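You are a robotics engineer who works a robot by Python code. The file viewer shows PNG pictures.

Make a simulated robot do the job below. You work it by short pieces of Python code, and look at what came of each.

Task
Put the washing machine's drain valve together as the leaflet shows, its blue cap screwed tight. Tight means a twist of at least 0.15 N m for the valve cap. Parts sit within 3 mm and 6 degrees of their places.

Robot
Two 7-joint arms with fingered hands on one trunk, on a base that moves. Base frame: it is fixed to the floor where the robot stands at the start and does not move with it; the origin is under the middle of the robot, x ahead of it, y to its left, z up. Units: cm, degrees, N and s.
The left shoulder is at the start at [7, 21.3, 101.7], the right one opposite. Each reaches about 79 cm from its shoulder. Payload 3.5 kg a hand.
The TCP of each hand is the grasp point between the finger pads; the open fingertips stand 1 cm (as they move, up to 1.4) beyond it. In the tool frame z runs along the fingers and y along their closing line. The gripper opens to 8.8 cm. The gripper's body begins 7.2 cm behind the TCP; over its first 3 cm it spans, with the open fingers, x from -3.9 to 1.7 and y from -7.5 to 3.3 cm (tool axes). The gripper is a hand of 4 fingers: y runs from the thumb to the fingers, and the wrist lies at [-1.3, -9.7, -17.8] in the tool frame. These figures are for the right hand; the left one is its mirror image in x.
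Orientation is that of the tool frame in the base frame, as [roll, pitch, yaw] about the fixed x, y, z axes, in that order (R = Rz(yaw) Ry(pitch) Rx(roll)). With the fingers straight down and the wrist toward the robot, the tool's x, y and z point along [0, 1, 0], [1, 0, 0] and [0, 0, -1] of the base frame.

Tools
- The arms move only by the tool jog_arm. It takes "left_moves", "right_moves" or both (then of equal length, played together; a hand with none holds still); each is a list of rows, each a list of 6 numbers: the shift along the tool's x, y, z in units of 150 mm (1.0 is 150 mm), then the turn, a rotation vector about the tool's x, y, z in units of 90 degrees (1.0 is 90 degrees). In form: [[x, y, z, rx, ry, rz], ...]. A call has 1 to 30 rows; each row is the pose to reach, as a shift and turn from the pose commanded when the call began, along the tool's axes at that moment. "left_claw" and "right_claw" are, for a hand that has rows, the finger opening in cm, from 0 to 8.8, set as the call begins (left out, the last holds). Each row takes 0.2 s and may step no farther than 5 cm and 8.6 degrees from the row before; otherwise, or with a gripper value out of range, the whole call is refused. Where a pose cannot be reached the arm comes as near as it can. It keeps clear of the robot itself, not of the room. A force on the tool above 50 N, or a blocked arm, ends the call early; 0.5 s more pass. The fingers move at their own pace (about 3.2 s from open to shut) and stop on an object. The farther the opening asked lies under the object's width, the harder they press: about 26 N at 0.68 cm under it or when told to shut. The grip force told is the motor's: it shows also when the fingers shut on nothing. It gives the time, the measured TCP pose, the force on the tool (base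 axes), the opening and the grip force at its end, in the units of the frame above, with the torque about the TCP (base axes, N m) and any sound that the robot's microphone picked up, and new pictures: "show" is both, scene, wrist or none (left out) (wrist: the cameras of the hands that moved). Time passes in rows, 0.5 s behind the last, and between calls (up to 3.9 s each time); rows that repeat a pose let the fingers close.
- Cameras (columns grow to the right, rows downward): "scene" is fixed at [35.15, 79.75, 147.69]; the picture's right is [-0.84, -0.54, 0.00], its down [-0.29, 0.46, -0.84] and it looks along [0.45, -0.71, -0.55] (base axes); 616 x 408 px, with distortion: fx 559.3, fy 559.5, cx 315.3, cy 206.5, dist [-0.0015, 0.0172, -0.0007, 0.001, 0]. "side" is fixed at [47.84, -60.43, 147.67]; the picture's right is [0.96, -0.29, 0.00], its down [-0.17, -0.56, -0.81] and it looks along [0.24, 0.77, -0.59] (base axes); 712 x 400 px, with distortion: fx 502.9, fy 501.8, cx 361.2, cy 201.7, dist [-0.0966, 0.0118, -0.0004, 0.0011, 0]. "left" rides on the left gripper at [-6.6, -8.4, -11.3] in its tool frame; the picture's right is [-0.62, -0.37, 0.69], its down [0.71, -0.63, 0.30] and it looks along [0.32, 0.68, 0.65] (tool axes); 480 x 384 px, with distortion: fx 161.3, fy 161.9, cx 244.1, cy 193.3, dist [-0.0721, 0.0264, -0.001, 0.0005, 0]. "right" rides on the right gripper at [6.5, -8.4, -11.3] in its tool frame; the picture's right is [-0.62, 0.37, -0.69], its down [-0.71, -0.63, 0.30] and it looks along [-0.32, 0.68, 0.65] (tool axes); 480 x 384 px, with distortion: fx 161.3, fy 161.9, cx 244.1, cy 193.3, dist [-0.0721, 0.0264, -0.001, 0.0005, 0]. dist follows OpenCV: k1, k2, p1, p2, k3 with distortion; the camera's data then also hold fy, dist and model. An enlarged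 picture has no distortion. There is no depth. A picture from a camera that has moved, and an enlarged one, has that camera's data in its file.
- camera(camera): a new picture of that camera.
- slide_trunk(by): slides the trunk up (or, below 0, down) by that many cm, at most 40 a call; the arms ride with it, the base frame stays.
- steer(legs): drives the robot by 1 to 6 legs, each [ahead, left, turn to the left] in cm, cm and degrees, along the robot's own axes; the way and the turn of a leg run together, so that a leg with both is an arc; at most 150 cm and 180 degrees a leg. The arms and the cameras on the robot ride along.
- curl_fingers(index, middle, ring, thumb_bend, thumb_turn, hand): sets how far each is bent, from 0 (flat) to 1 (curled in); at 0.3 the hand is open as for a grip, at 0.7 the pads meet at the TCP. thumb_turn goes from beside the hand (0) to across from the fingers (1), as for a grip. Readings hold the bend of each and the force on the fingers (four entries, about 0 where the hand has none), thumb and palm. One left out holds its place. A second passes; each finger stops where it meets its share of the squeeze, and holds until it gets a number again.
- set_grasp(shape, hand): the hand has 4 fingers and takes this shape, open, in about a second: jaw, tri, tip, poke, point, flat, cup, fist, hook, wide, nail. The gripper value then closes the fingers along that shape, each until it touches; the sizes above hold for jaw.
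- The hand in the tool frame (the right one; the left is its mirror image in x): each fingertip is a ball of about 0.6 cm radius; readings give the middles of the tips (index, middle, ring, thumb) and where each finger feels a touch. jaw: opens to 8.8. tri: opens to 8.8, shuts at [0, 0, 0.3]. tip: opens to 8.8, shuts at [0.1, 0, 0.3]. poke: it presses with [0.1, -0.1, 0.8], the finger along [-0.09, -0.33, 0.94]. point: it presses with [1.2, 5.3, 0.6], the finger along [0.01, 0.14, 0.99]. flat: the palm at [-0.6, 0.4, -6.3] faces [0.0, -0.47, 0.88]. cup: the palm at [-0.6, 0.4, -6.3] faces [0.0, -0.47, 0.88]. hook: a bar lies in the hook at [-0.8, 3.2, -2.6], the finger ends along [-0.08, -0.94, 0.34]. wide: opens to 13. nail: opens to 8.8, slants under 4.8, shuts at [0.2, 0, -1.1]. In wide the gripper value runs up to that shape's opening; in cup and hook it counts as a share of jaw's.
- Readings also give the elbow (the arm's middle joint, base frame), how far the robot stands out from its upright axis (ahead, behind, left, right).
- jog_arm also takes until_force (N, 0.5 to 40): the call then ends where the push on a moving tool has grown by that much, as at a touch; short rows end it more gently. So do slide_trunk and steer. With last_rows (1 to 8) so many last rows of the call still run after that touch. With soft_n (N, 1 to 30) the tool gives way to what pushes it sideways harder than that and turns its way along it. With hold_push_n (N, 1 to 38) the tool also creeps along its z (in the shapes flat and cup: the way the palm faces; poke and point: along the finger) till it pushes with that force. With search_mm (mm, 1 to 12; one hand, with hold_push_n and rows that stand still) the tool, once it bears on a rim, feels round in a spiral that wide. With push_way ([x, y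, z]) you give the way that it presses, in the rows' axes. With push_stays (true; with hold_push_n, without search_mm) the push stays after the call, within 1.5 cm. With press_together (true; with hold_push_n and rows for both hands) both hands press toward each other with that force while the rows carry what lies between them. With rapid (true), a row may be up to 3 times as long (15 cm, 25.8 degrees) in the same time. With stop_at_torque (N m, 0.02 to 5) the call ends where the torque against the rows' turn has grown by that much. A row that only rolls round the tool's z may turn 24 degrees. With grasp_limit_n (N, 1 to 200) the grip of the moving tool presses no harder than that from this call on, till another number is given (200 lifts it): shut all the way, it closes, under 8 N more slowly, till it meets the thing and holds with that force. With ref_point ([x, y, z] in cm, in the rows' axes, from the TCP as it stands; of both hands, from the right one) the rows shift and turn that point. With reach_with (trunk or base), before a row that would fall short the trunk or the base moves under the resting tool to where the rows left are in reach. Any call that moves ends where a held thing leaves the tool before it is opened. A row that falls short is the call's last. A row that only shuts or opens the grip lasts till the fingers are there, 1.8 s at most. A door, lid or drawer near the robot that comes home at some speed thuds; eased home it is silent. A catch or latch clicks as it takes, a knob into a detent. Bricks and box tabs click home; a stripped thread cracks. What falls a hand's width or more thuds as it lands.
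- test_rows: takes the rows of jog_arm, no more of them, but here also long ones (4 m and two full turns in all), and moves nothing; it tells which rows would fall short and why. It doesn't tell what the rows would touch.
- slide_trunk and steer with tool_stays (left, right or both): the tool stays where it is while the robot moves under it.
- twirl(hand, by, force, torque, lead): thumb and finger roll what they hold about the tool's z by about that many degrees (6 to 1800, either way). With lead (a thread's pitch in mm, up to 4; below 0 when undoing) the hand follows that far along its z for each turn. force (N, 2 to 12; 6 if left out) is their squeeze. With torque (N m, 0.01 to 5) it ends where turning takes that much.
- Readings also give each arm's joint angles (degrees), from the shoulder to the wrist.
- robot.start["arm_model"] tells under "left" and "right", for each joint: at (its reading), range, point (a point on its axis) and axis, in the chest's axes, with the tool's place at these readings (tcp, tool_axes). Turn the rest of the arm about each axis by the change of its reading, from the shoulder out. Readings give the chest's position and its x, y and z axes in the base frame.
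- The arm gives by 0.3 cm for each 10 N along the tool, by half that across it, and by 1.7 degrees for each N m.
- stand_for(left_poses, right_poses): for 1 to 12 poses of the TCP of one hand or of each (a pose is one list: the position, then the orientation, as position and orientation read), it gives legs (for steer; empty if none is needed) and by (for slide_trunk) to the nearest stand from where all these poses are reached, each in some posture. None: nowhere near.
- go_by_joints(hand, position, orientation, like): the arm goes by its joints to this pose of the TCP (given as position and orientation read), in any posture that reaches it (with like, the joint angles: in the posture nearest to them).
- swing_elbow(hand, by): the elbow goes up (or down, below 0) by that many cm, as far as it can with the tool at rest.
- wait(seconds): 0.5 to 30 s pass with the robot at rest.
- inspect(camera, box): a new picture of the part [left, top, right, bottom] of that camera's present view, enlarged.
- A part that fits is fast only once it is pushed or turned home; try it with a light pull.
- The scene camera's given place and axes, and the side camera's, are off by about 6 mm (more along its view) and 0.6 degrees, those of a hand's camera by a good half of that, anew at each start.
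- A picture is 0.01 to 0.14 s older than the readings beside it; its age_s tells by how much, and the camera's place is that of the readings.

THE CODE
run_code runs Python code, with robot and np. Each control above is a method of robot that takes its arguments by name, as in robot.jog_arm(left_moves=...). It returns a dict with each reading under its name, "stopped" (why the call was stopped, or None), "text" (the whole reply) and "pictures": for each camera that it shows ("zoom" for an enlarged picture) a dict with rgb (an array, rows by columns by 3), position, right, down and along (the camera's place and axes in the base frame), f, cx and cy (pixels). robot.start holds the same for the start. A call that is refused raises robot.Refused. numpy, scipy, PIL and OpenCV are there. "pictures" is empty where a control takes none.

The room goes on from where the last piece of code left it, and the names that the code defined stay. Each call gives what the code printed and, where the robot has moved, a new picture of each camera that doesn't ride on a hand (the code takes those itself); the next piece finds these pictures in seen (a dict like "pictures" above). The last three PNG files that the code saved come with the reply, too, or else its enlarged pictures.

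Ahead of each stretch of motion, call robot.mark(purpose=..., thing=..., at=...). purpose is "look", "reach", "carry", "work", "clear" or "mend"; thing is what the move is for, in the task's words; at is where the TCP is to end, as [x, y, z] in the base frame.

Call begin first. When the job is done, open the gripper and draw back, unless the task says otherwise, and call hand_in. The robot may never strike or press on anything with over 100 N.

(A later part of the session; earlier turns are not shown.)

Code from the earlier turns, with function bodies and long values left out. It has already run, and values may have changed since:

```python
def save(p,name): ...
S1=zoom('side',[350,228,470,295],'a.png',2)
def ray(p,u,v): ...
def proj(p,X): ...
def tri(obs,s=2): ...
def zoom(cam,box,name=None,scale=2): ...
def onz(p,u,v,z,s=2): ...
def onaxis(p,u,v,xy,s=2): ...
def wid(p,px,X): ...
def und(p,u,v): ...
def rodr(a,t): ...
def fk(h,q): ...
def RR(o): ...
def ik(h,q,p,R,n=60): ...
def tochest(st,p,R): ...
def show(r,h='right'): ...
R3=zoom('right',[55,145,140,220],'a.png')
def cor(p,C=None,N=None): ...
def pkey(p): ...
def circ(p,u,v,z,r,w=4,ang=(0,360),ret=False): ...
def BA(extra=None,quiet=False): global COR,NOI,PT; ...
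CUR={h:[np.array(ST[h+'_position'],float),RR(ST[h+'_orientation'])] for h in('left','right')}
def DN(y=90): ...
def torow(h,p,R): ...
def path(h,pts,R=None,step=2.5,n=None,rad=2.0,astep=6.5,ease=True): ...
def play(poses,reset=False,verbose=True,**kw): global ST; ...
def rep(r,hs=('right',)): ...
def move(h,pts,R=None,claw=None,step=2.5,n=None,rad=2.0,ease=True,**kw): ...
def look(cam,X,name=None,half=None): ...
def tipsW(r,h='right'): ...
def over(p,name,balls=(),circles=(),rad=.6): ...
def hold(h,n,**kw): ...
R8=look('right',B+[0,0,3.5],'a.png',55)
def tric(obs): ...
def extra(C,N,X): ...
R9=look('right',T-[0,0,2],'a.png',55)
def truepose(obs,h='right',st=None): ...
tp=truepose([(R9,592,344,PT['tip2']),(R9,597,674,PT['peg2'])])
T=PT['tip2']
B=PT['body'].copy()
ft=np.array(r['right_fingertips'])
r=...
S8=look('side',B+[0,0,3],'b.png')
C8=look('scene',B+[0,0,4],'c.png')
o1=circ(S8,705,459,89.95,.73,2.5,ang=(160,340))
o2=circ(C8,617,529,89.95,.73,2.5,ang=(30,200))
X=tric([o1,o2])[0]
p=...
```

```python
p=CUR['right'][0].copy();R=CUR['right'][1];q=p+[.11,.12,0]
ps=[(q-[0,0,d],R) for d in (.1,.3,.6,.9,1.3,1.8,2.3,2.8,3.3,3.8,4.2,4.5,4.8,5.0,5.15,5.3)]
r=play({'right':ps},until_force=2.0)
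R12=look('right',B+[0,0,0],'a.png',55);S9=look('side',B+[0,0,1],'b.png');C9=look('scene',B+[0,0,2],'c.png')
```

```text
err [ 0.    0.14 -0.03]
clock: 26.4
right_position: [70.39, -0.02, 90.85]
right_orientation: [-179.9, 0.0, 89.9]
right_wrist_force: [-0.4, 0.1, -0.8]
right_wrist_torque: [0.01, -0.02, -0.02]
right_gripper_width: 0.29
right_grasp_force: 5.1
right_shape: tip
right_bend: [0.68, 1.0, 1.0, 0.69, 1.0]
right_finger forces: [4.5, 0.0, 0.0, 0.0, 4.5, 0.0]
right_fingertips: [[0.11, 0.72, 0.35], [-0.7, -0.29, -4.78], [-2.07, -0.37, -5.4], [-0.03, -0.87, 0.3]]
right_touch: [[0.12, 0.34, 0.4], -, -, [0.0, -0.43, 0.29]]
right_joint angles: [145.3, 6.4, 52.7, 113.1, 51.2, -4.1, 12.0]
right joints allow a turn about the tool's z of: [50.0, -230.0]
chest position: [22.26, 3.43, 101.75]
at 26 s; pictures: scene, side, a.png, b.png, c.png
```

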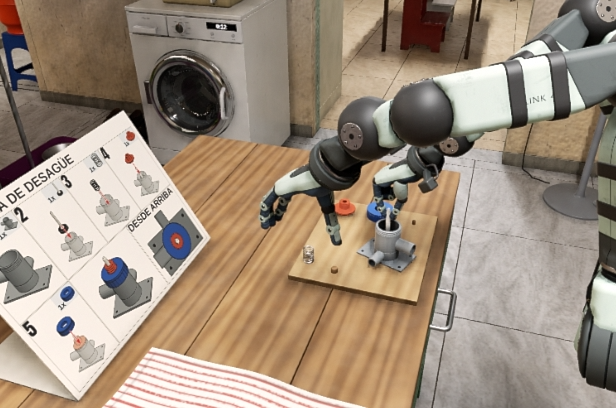

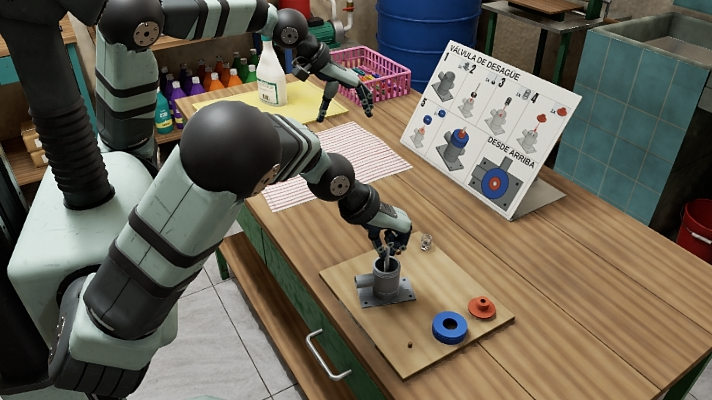

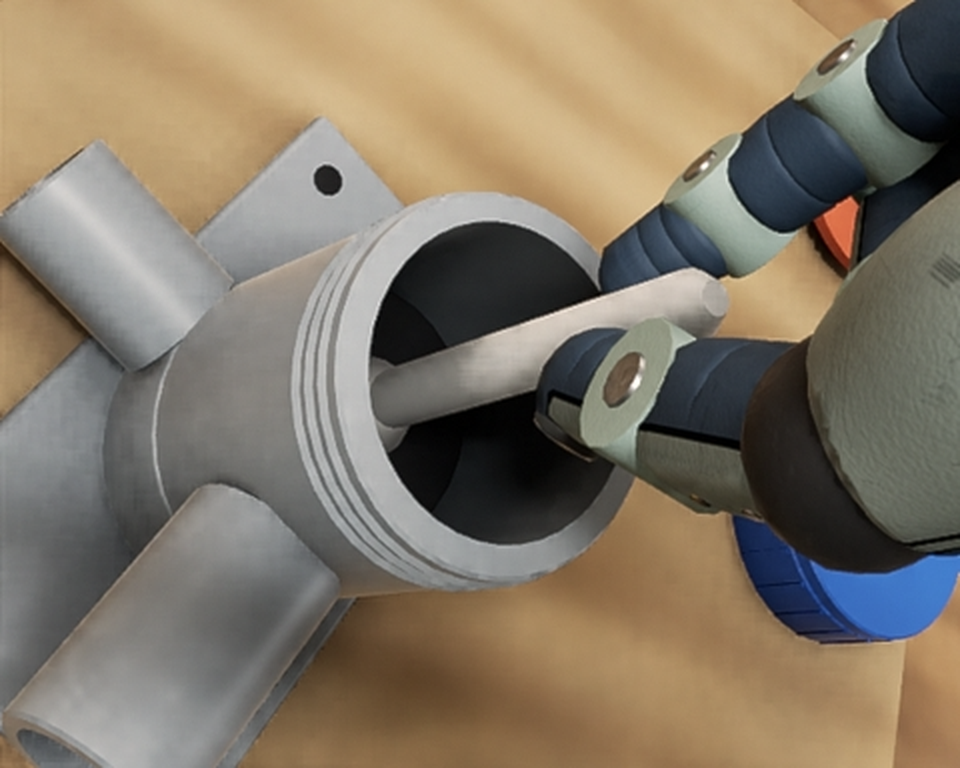

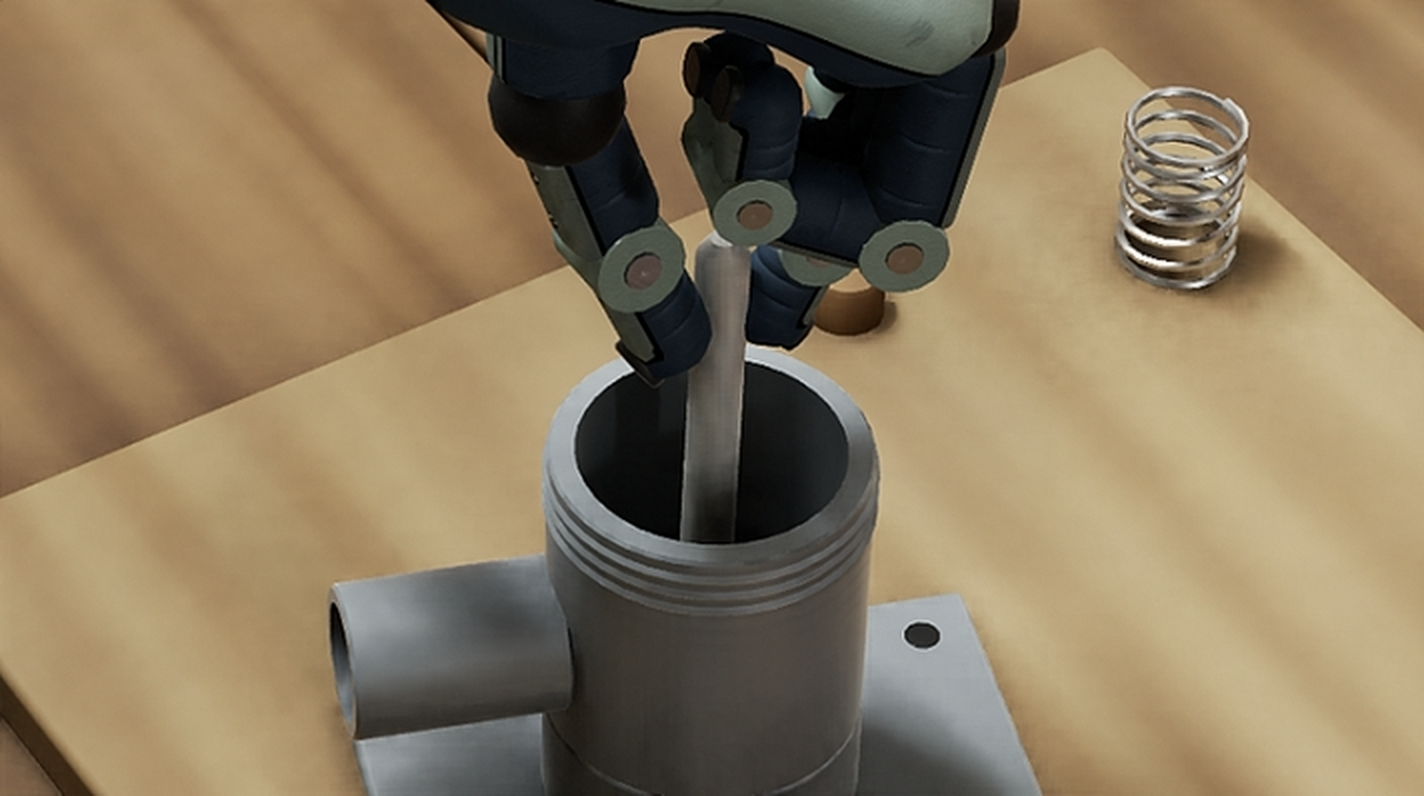

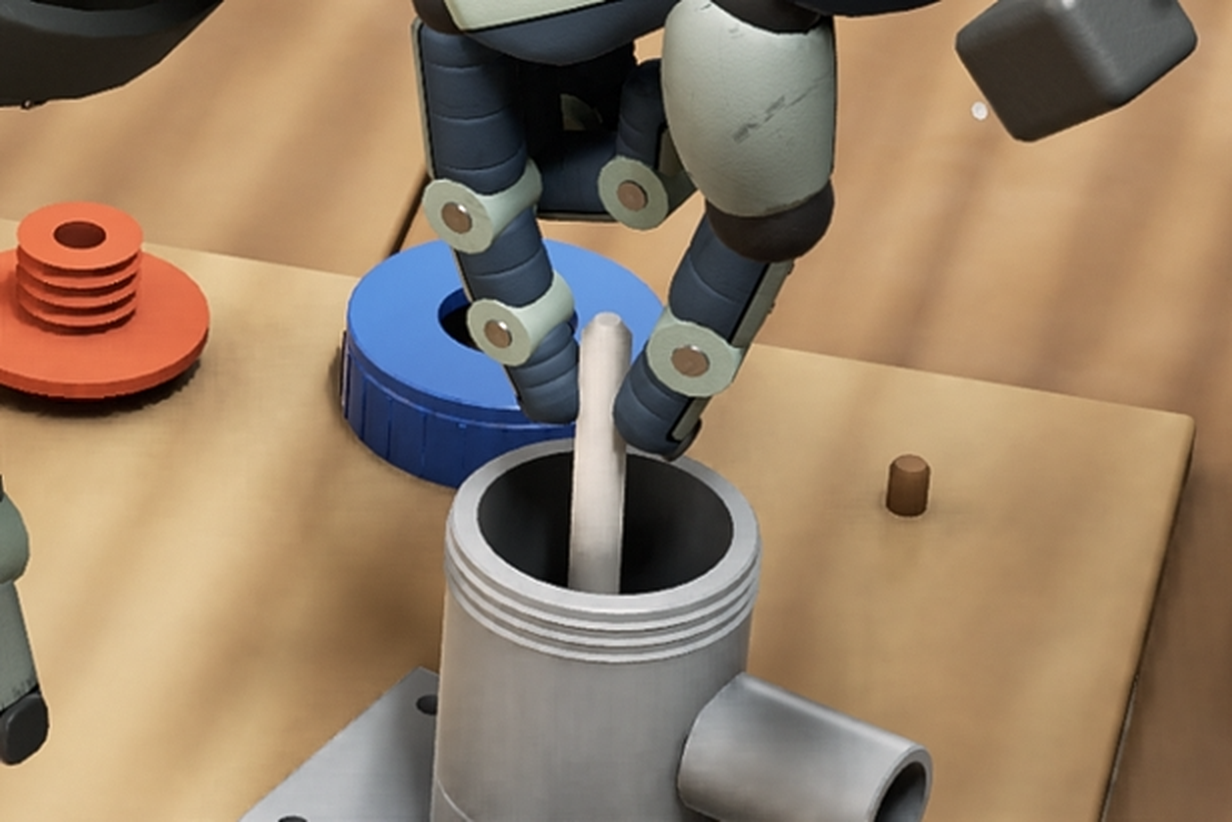

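```python
X=tric([(S9,726,238),(C9,607,319)]);print(X)
d=np.clip(B[:2]-(X[0][:2]-[.19,.02]),-.15,.15);print(d)
p=CUR['right'][0].copy();R=CUR['right'][1];q=p+[d[0],d[1],0]
r=play({'right':[(q-[0,0,.15*i],R) for i in range(1,10)]},until_force=1.5)
S9=look('side',B+[0,0,1],'b.png');C9=look('scene',B+[0,0,2],'c.png')
```

```text
(array([7.028e+01, 1.000e-02, 9.195e+01]), [0.02, 0.02])
[ 0.02658223 -0.15      ]
clock: 27.6
right_position: [70.46, -0.15, 90.66]
right_orientation: [-179.9, 0.0, 89.9]
right_wrist_force: [-0.6, 0.2, -0.6]
right_wrist_torque: [0.0, -0.01, 0.03]
right_gripper_width: 0.28
right_grasp_force: 5.1
right_shape: tip
right_bend: [0.68, 1.0, 1.0, 0.69, 1.0]
right_finger forces: [4.8, 0.0, 0.0, 0.1, 4.8, 0.0]
right_fingertips: [[0.11, 0.72, 0.35], [-0.7, -0.29, -4.78], [-2.07, -0.37, -5.4], [-0.03, -0.87, 0.3]]
right_touch: [[0.11, 0.36, 0.28], -, -, [0.02, -0.41, 0.27]]
right_joint angles: [145.1, 6.8, 52.3, 113.2, 50.9, -3.8, 11.7]
right joints allow a turn about the tool's z of: [50.0, -230.0]
chest position: [22.25, 3.43, 101.75]
stopped in row 3 (right hand): the force on the tool changed by as much as was asked; the commanded pose now lies on the row's line, as far along as the tool got
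at 28 s; pictures: scene, side, b.png, c.png
```

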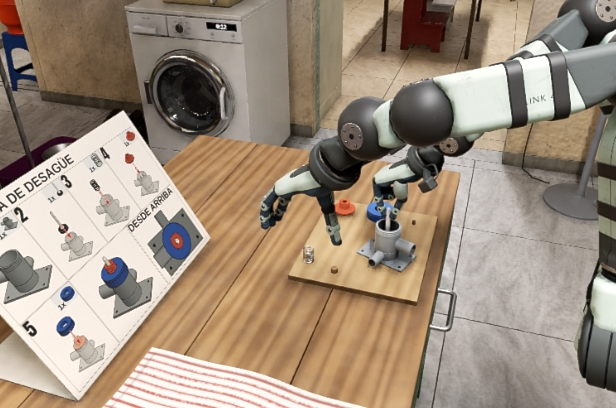

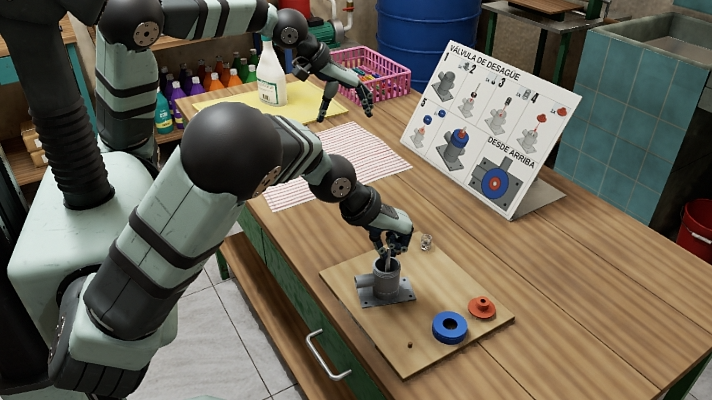

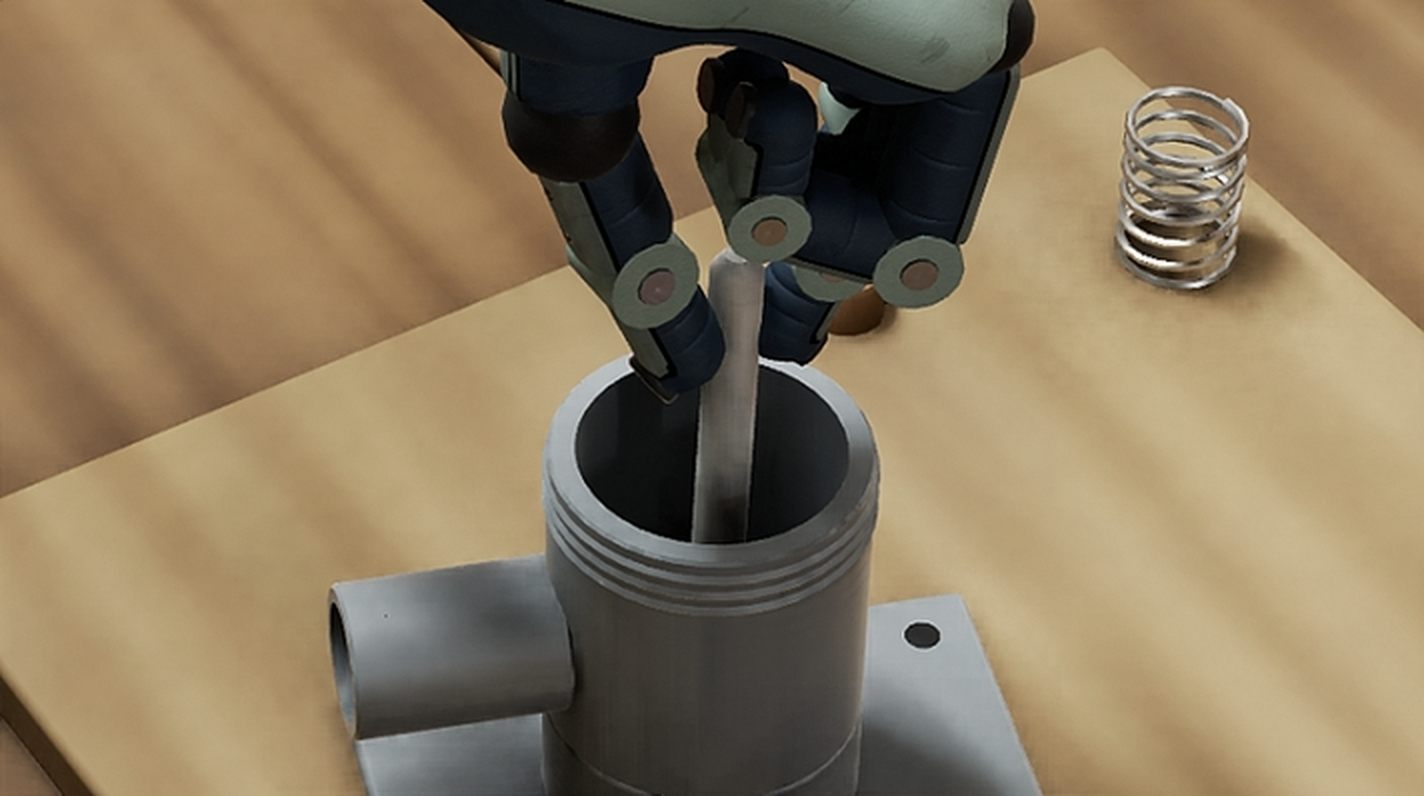

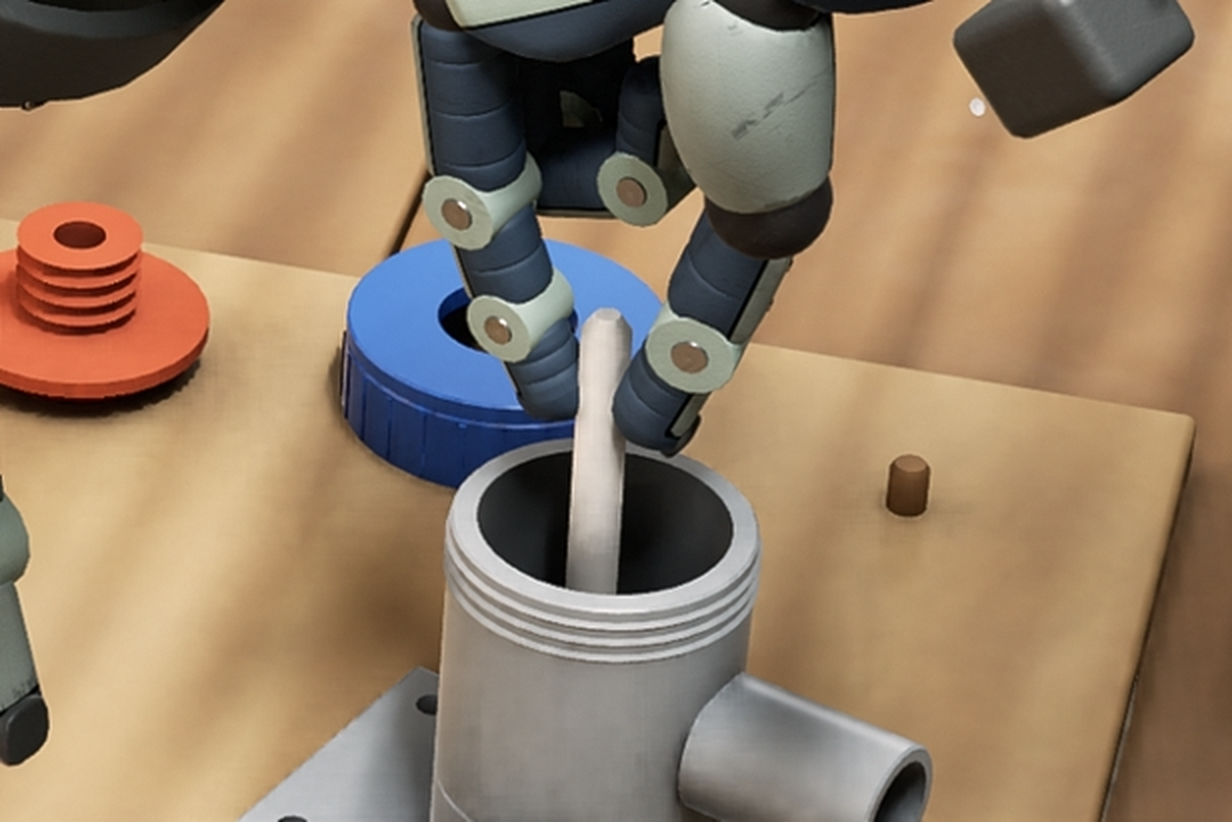

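```python
def oncyl(p,u,v,c,r,far=True):
    o,d=ray(cor(p),(u+.5)/2-.5,(v+.5)/2-.5);w=o[:2]-c[:2];a=d[:2]@d[:2];b=w@d[:2];t=(-b+(1 if far else -1)*np.sqrt(b*b-a*(w@w-r*r)))/a;return o+t*d
print(oncyl(R8,320,445,B,1.98),oncyl(R3,430,258,B,1.98),oncyl(R9,207,160,B,1.98),'line',oncyl(S1,430,778,B,2.38,False))
X=tric([(S9,740,254),(C9,606,314)]);print(X,X[0][2]-8.58)
```

```text
[71.42452729 -1.65239579 83.36817947] [71.11183293  1.54579143 83.3963546 ] [71.45422686 -1.62572774 83.45630537] line [69.40986664 -2.43854995 83.32157345]
(array([70.41, -0.25, 91.84]), [0.01, 0.01]) 83.26
at 28 s; pictures: none, as the robot has not moved
```

```python
robot.mark(purpose='clear',thing='valve plunger',at=[70.3,-0.15,94.5])
p=CUR['right'][0].copy();R=CUR['right'][1];SP=PT['spring'].copy()
ps=[(p-[.1,0,0],R),(p-[.2,0,0],R),(p-[.2,0,0],R),(p+[-.2,0,.1],R),(p+[-.2,0,.6],R),(p+[-.2,0,1.5],R),(p+[-.2,0,2.6],R),(p+[-.2,0,3.6],R)]
r=play({'right':ps},right_claw=3.4,verbose=False);print(r['stopped'],r['right_gripper_width'])
robot.mark(purpose='reach',thing='valve spring',at=[round(SP[0],1),round(SP[1],1),83.5])
ps=path('right',[[SP[0],SP[1],94],[SP[0],SP[1],89.5]],DN(108),step=2.6,rad=6)
t=robot.test_rows(right_moves=[torow('right',*x) for x in ps+[(np.r_[SP[:2],83.4],DN(108))]]);print(t['text'])
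r=play({'right':ps})
R13=look('right',SP,'a.png',45);S10=look('side',B+[0,0,1],'b.png');C10=look('scene',B+[0,0,2],'c.png')
```

```text
err [0.   0.   0.14]
None 3.25
every row is in reach
right fingertips at the last pose, as now bent (base frame): [[84.0, 9.8, 83.1], [81.6, 8.3, 87.5], [81.9, 6.9, 88.2], [79.5, 8.4, 83.2]]
err [ 0.03 -0.09  0.12]
clock: 32.7
right_position: [81.87, 9.11, 89.62]
right_orientation: [179.9, 0.0, 108.2]
right_wrist_force: [0.2, 0.4, -0.3]
right_wrist_torque: [-0.02, -0.01, -0.02]
right_gripper_width: 3.26
right_grasp_force: 0.0
right_shape: tip
right_bend: [0.54, 0.93, 0.95, 0.55, 1.0]
right_finger forces: [0.1, 0.1, 0.0, 0.0, 0.1, 0.0]
right_fingertips: [[0.02, 2.23, 0.38], [-0.7, -0.41, -4.0], [-2.17, -0.61, -4.7], [0.01, -2.35, 0.33]]
right_joint angles: [129.7, -7.5, 45.5, 74.2, 35.5, -15.3, -15.9]
right joints allow a turn about the tool's z of: [20.0, -80.0]
chest position: [22.3, 3.42, 101.83]
at 33 s; pictures: scene, side, a.png, b.png, c.png
```

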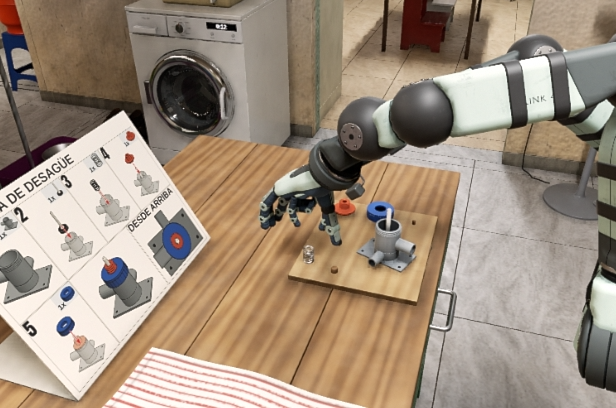

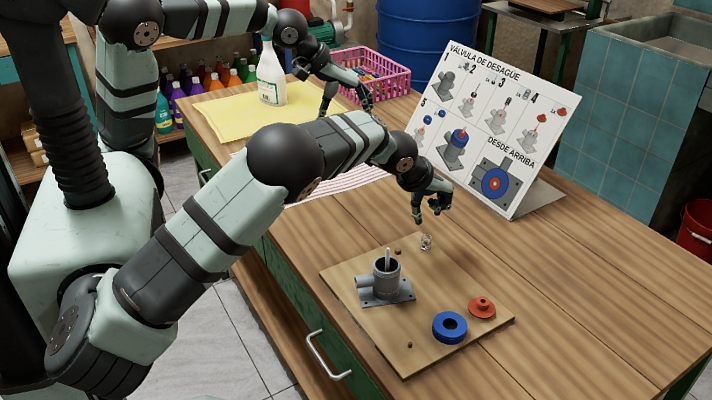

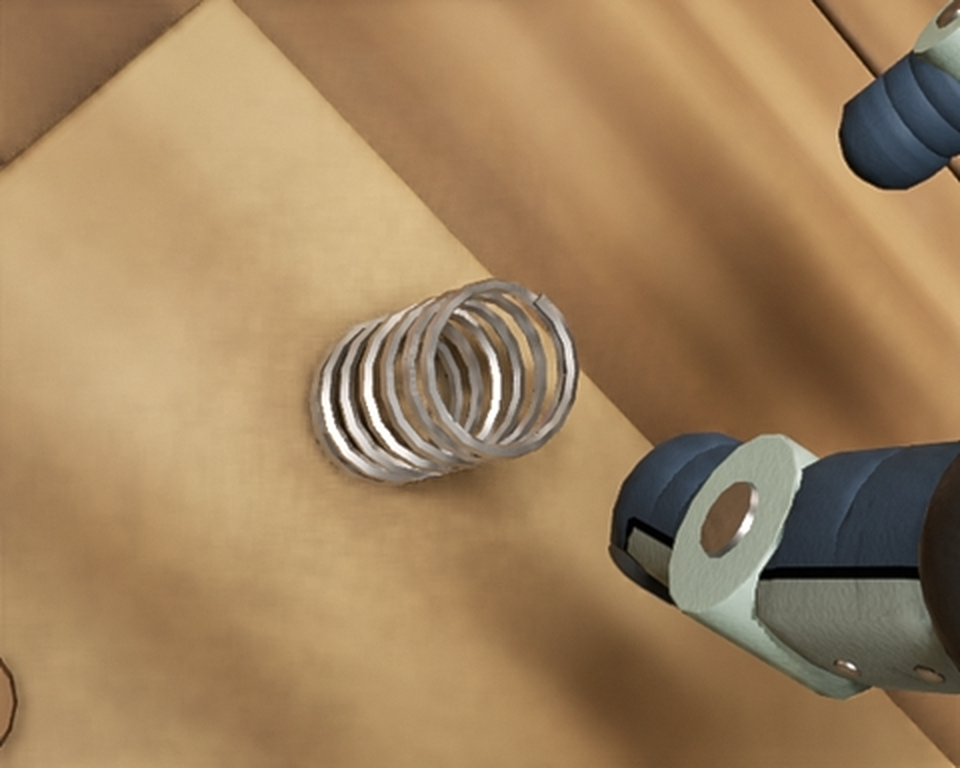

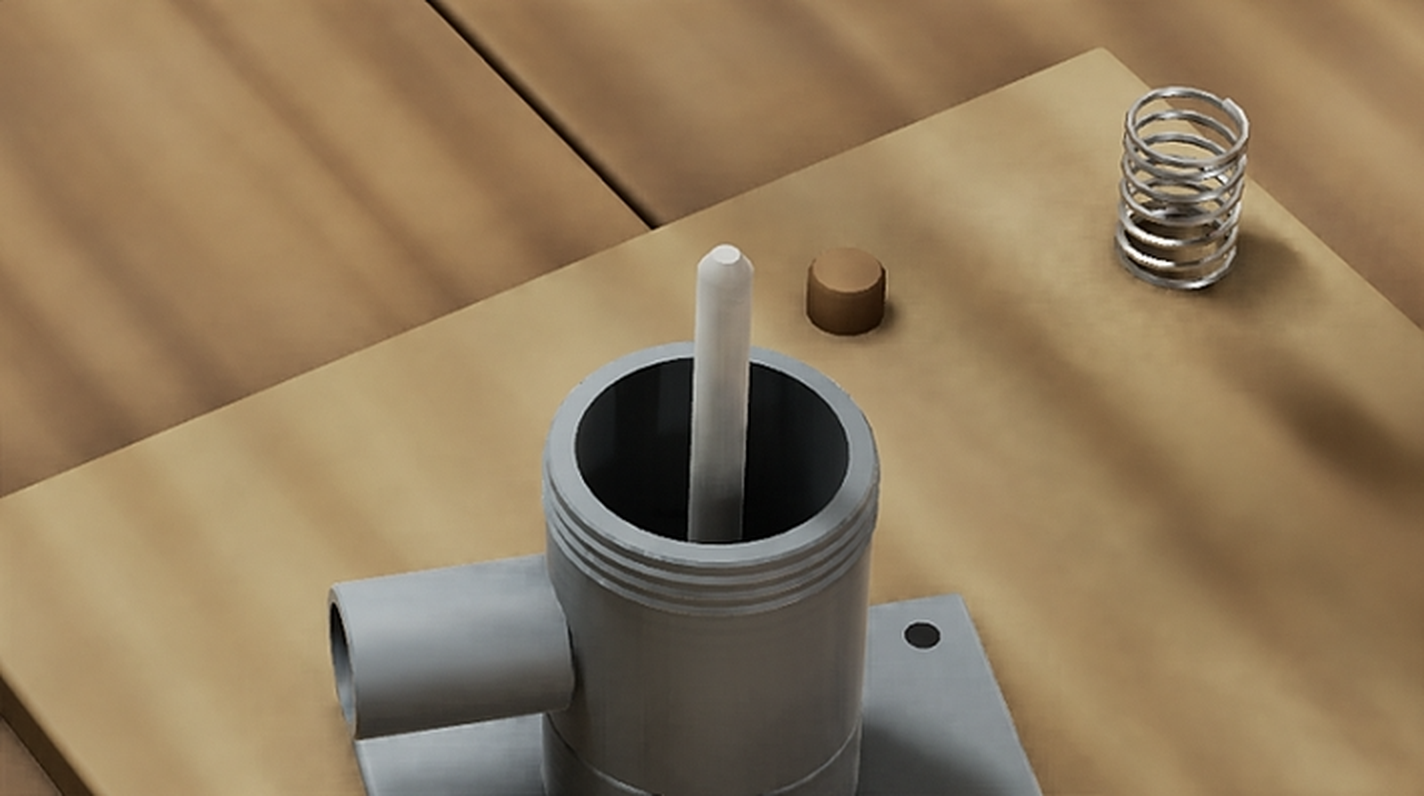

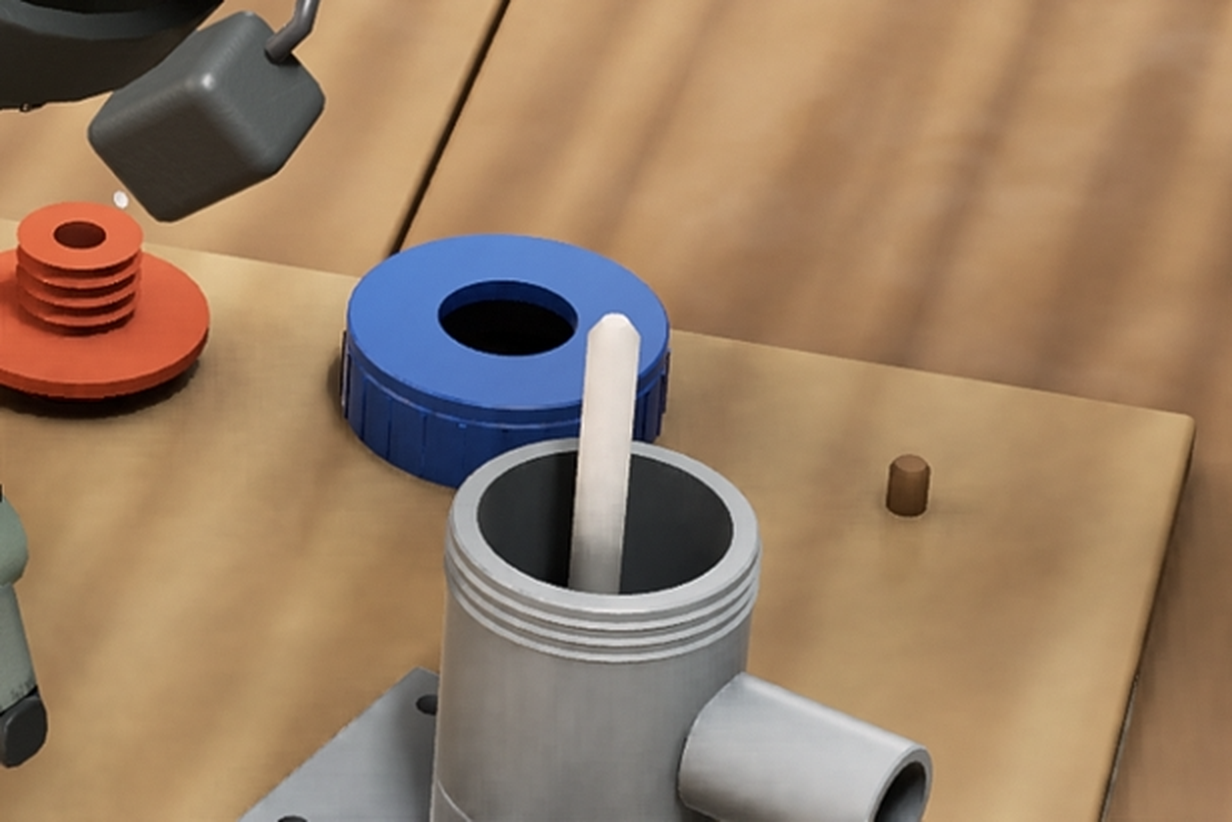

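```python
TIP=tric([(S10,726,255),(C10,615,319)]);print(TIP);TIP=TIP[0]
print(onz(R13,502,369,SP[2]),SP)
r=robot.set_grasp(shape='tri',hand='right')
g=SP-.08*DN(108)[:,1];g[2]=83.45
pp=path('right',[g],DN(108),n=11)
r=play({'right':pp},right_claw=3.2,verbose=False);print(r['right_position'],r['right_fingertips'],r['right_finger forces'])
R14=look('right',SP,'a.png',45);print(proj(cor(R14),SP)*2+.5)
r=hold('right',5,right_claw=0,grasp_limit_n=5)
R15=look('right',SP,'b.png',45);S11=look('side',SP,'c.png')
```

```text
(array([70.23, -0.2 , 91.84]), [0.0, 0.0])
[82.02181402  9.21703702 83.90610696] [81.8389921   9.19940735 83.90610696]
err [ 0.02 -0.03  0.02]
[81.78, 9.14, 83.47] [[0.67, 2.22, 0.39], [-0.8, 2.3, 0.42], [-2.17, -0.61, -4.7], [-0.03, -2.24, 0.28]] [0.1, 0.0, 0.0, 0.1, 0.1, 0.0]
[482.45624086 374.89433502]
err [ 0.01 -0.03  0.03]
clock: 38.3
right_position: [81.78, 9.13, 83.49]
right_orientation: [180.0, 0.0, 108.2]
right_wrist_force: [0.0, -0.2, 0.8]
right_mean force: [-0.14, -0.22, 0.29]
right_wrist_torque: [0.02, 0.02, -0.04]
right_gripper_width: 1.2
right_grasp_force: 5.1
right_shape: tri
right_bend: [0.65, 0.65, 1.0, 0.62, 1.0]
right_finger forces: [3.0, 2.4, 0.1, 0.0, 5.1, 0.0]
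right_fingertips: [[0.81, 1.14, 0.46], [-0.78, 1.25, 0.28], [-2.08, -0.53, -5.31], [-0.05, -1.53, 0.32]]
right_touch: [[0.58, 0.66, 0.39], [-0.46, 0.78, 0.29], -, [0.0, -1.13, 0.28]]
right_joint angles: [123.4, -8.5, 43.1, 75.9, 32.8, -7.9, -14.6]
right joints allow a turn about the tool's z of: [30.0, -80.0]
chest position: [22.3, 3.42, 101.83]
at 38 s; pictures: scene, side, a.png, b.png, c.png
```

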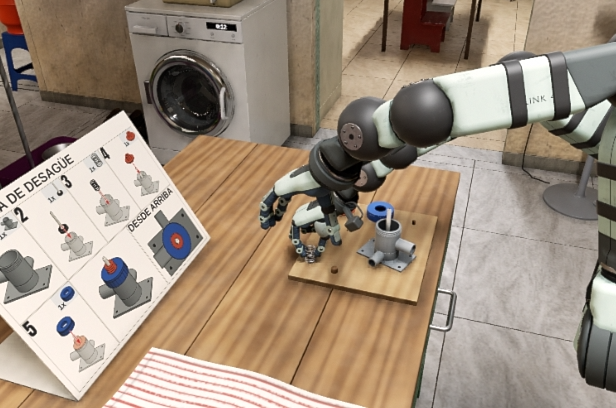

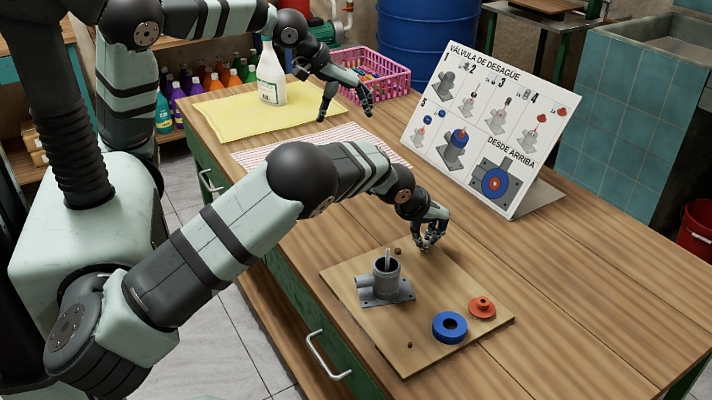

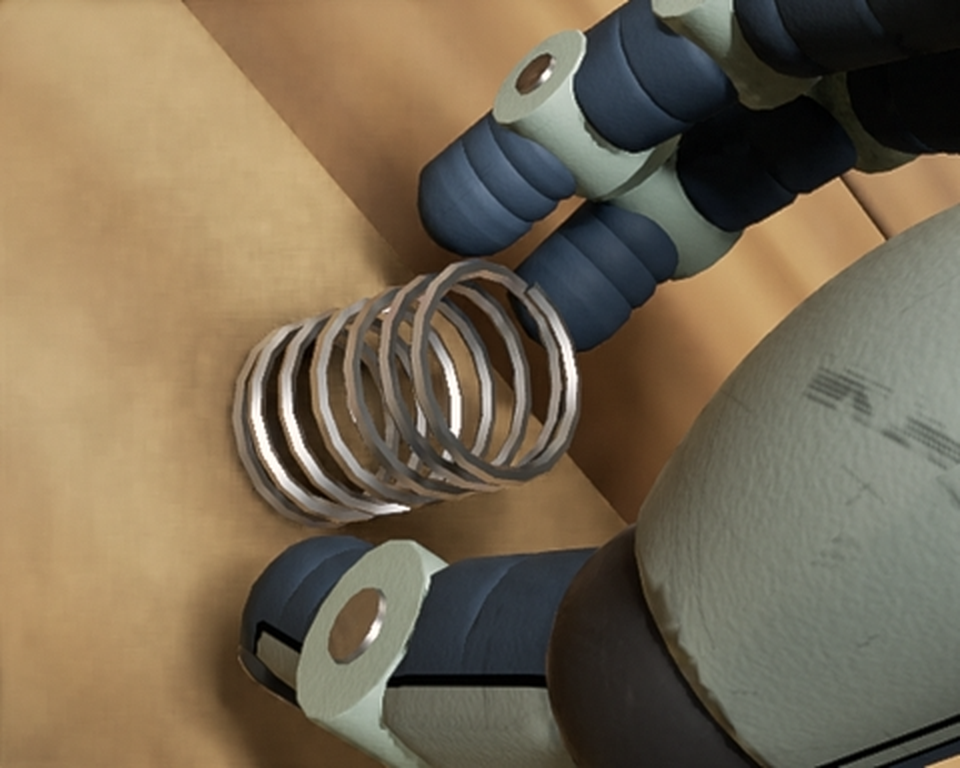

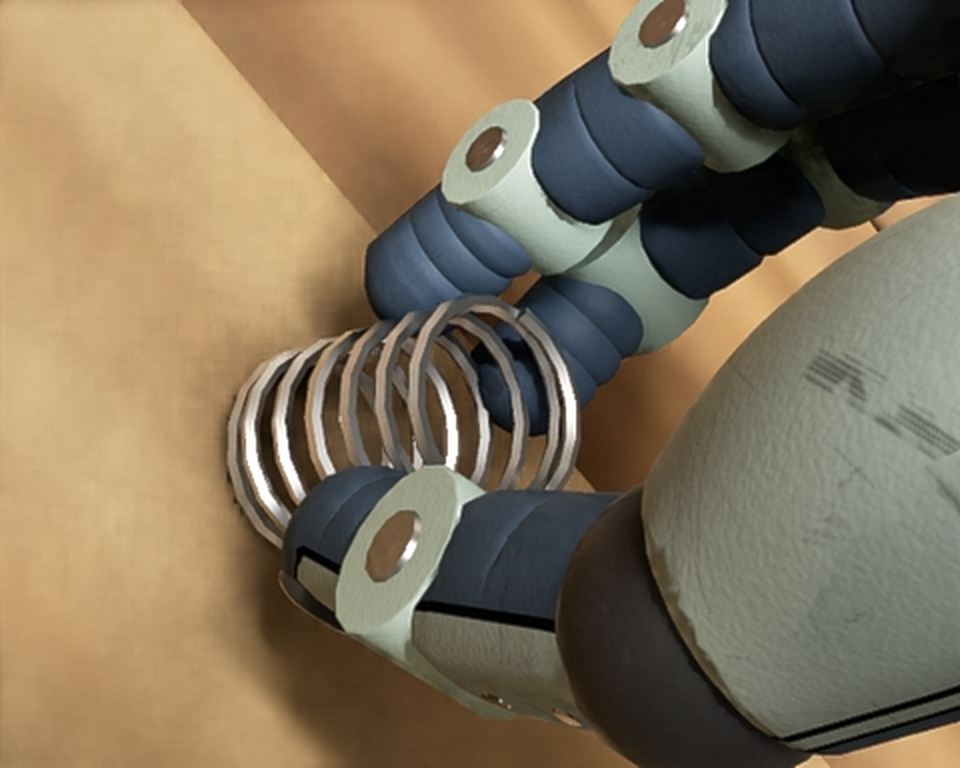

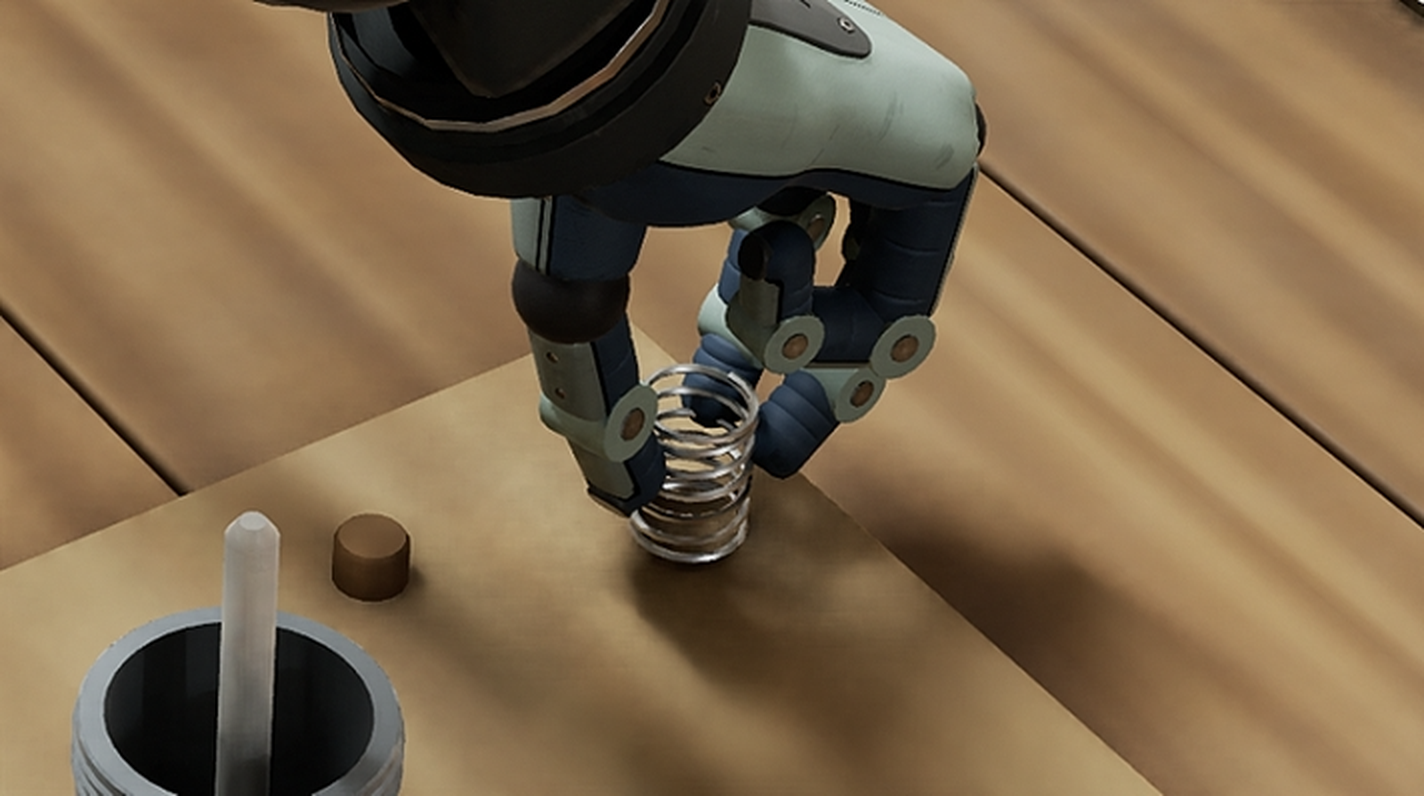

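```python
robot.mark(purpose='carry',thing='valve spring',at=[70.35,-0.2,89.5])
p=CUR['right'][0].copy()
r=move('right',[p+[0,0,1.5]],n=3,verbose=False);print(r['right_fingertips'],r['right_finger forces'],r['right_gripper_width'])
if not r['stopped'] and r['right_gripper_width']>1.05:
    g=TIP+.13*DN(95)[:,1]
    r=move('right',[[p[0]-2,p[1]-2,96.2],[g[0],g[1],96.2],[g[0],g[1],94.9]],DN(95),step=2.2,rad=4)
R16=look('right',TIP+[0,0,1],'a.png',45);S12=look('side',TIP,'b.png');C12=look('scene',TIP,'c.png')
```

```text
err [ 0.03 -0.1  -0.03]
[[0.81, 1.14, 0.46], [-0.8, 1.13, 0.3], [-2.05, -0.51, -5.33], [-0.05, -1.53, 0.32]] [3.0, 2.4, 0.0, 0.0, 5.1, 0.0] 1.2
err [-0.15  0.09 -0.12]
clock: 42.4
right_position: [70.21, -0.1, 94.78]
right_orientation: [179.9, -0.1, 94.7]
right_wrist_force: [0.5, -0.2, 0.2]
right_wrist_torque: [-0.03, 0.02, 0.01]
right_gripper_width: 1.2
right_grasp_force: 5.2
right_shape: tri
right_bend: [0.65, 0.65, 1.0, 0.62, 1.0]
right_finger forces: [3.0, 2.4, 0.0, 0.1, 5.1, 0.0]
right_fingertips: [[0.81, 1.14, 0.46], [-0.8, 1.13, 0.3], [-2.05, -0.51, -5.33], [-0.05, -1.53, 0.32]]
right_touch: [[0.65, 0.75, 0.36], [-0.52, 0.82, 0.33], -, [-0.01, -1.1, 0.13]]
right_joint angles: [150.3, 9.8, 52.8, 111.9, 48.7, -9.5, 4.5]
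right joints allow a turn about the tool's z of: [50.0, -210.0]
chest position: [22.28, 3.4, 101.79]
at 42 s; pictures: scene, side, a.png, b.png, c.png
```

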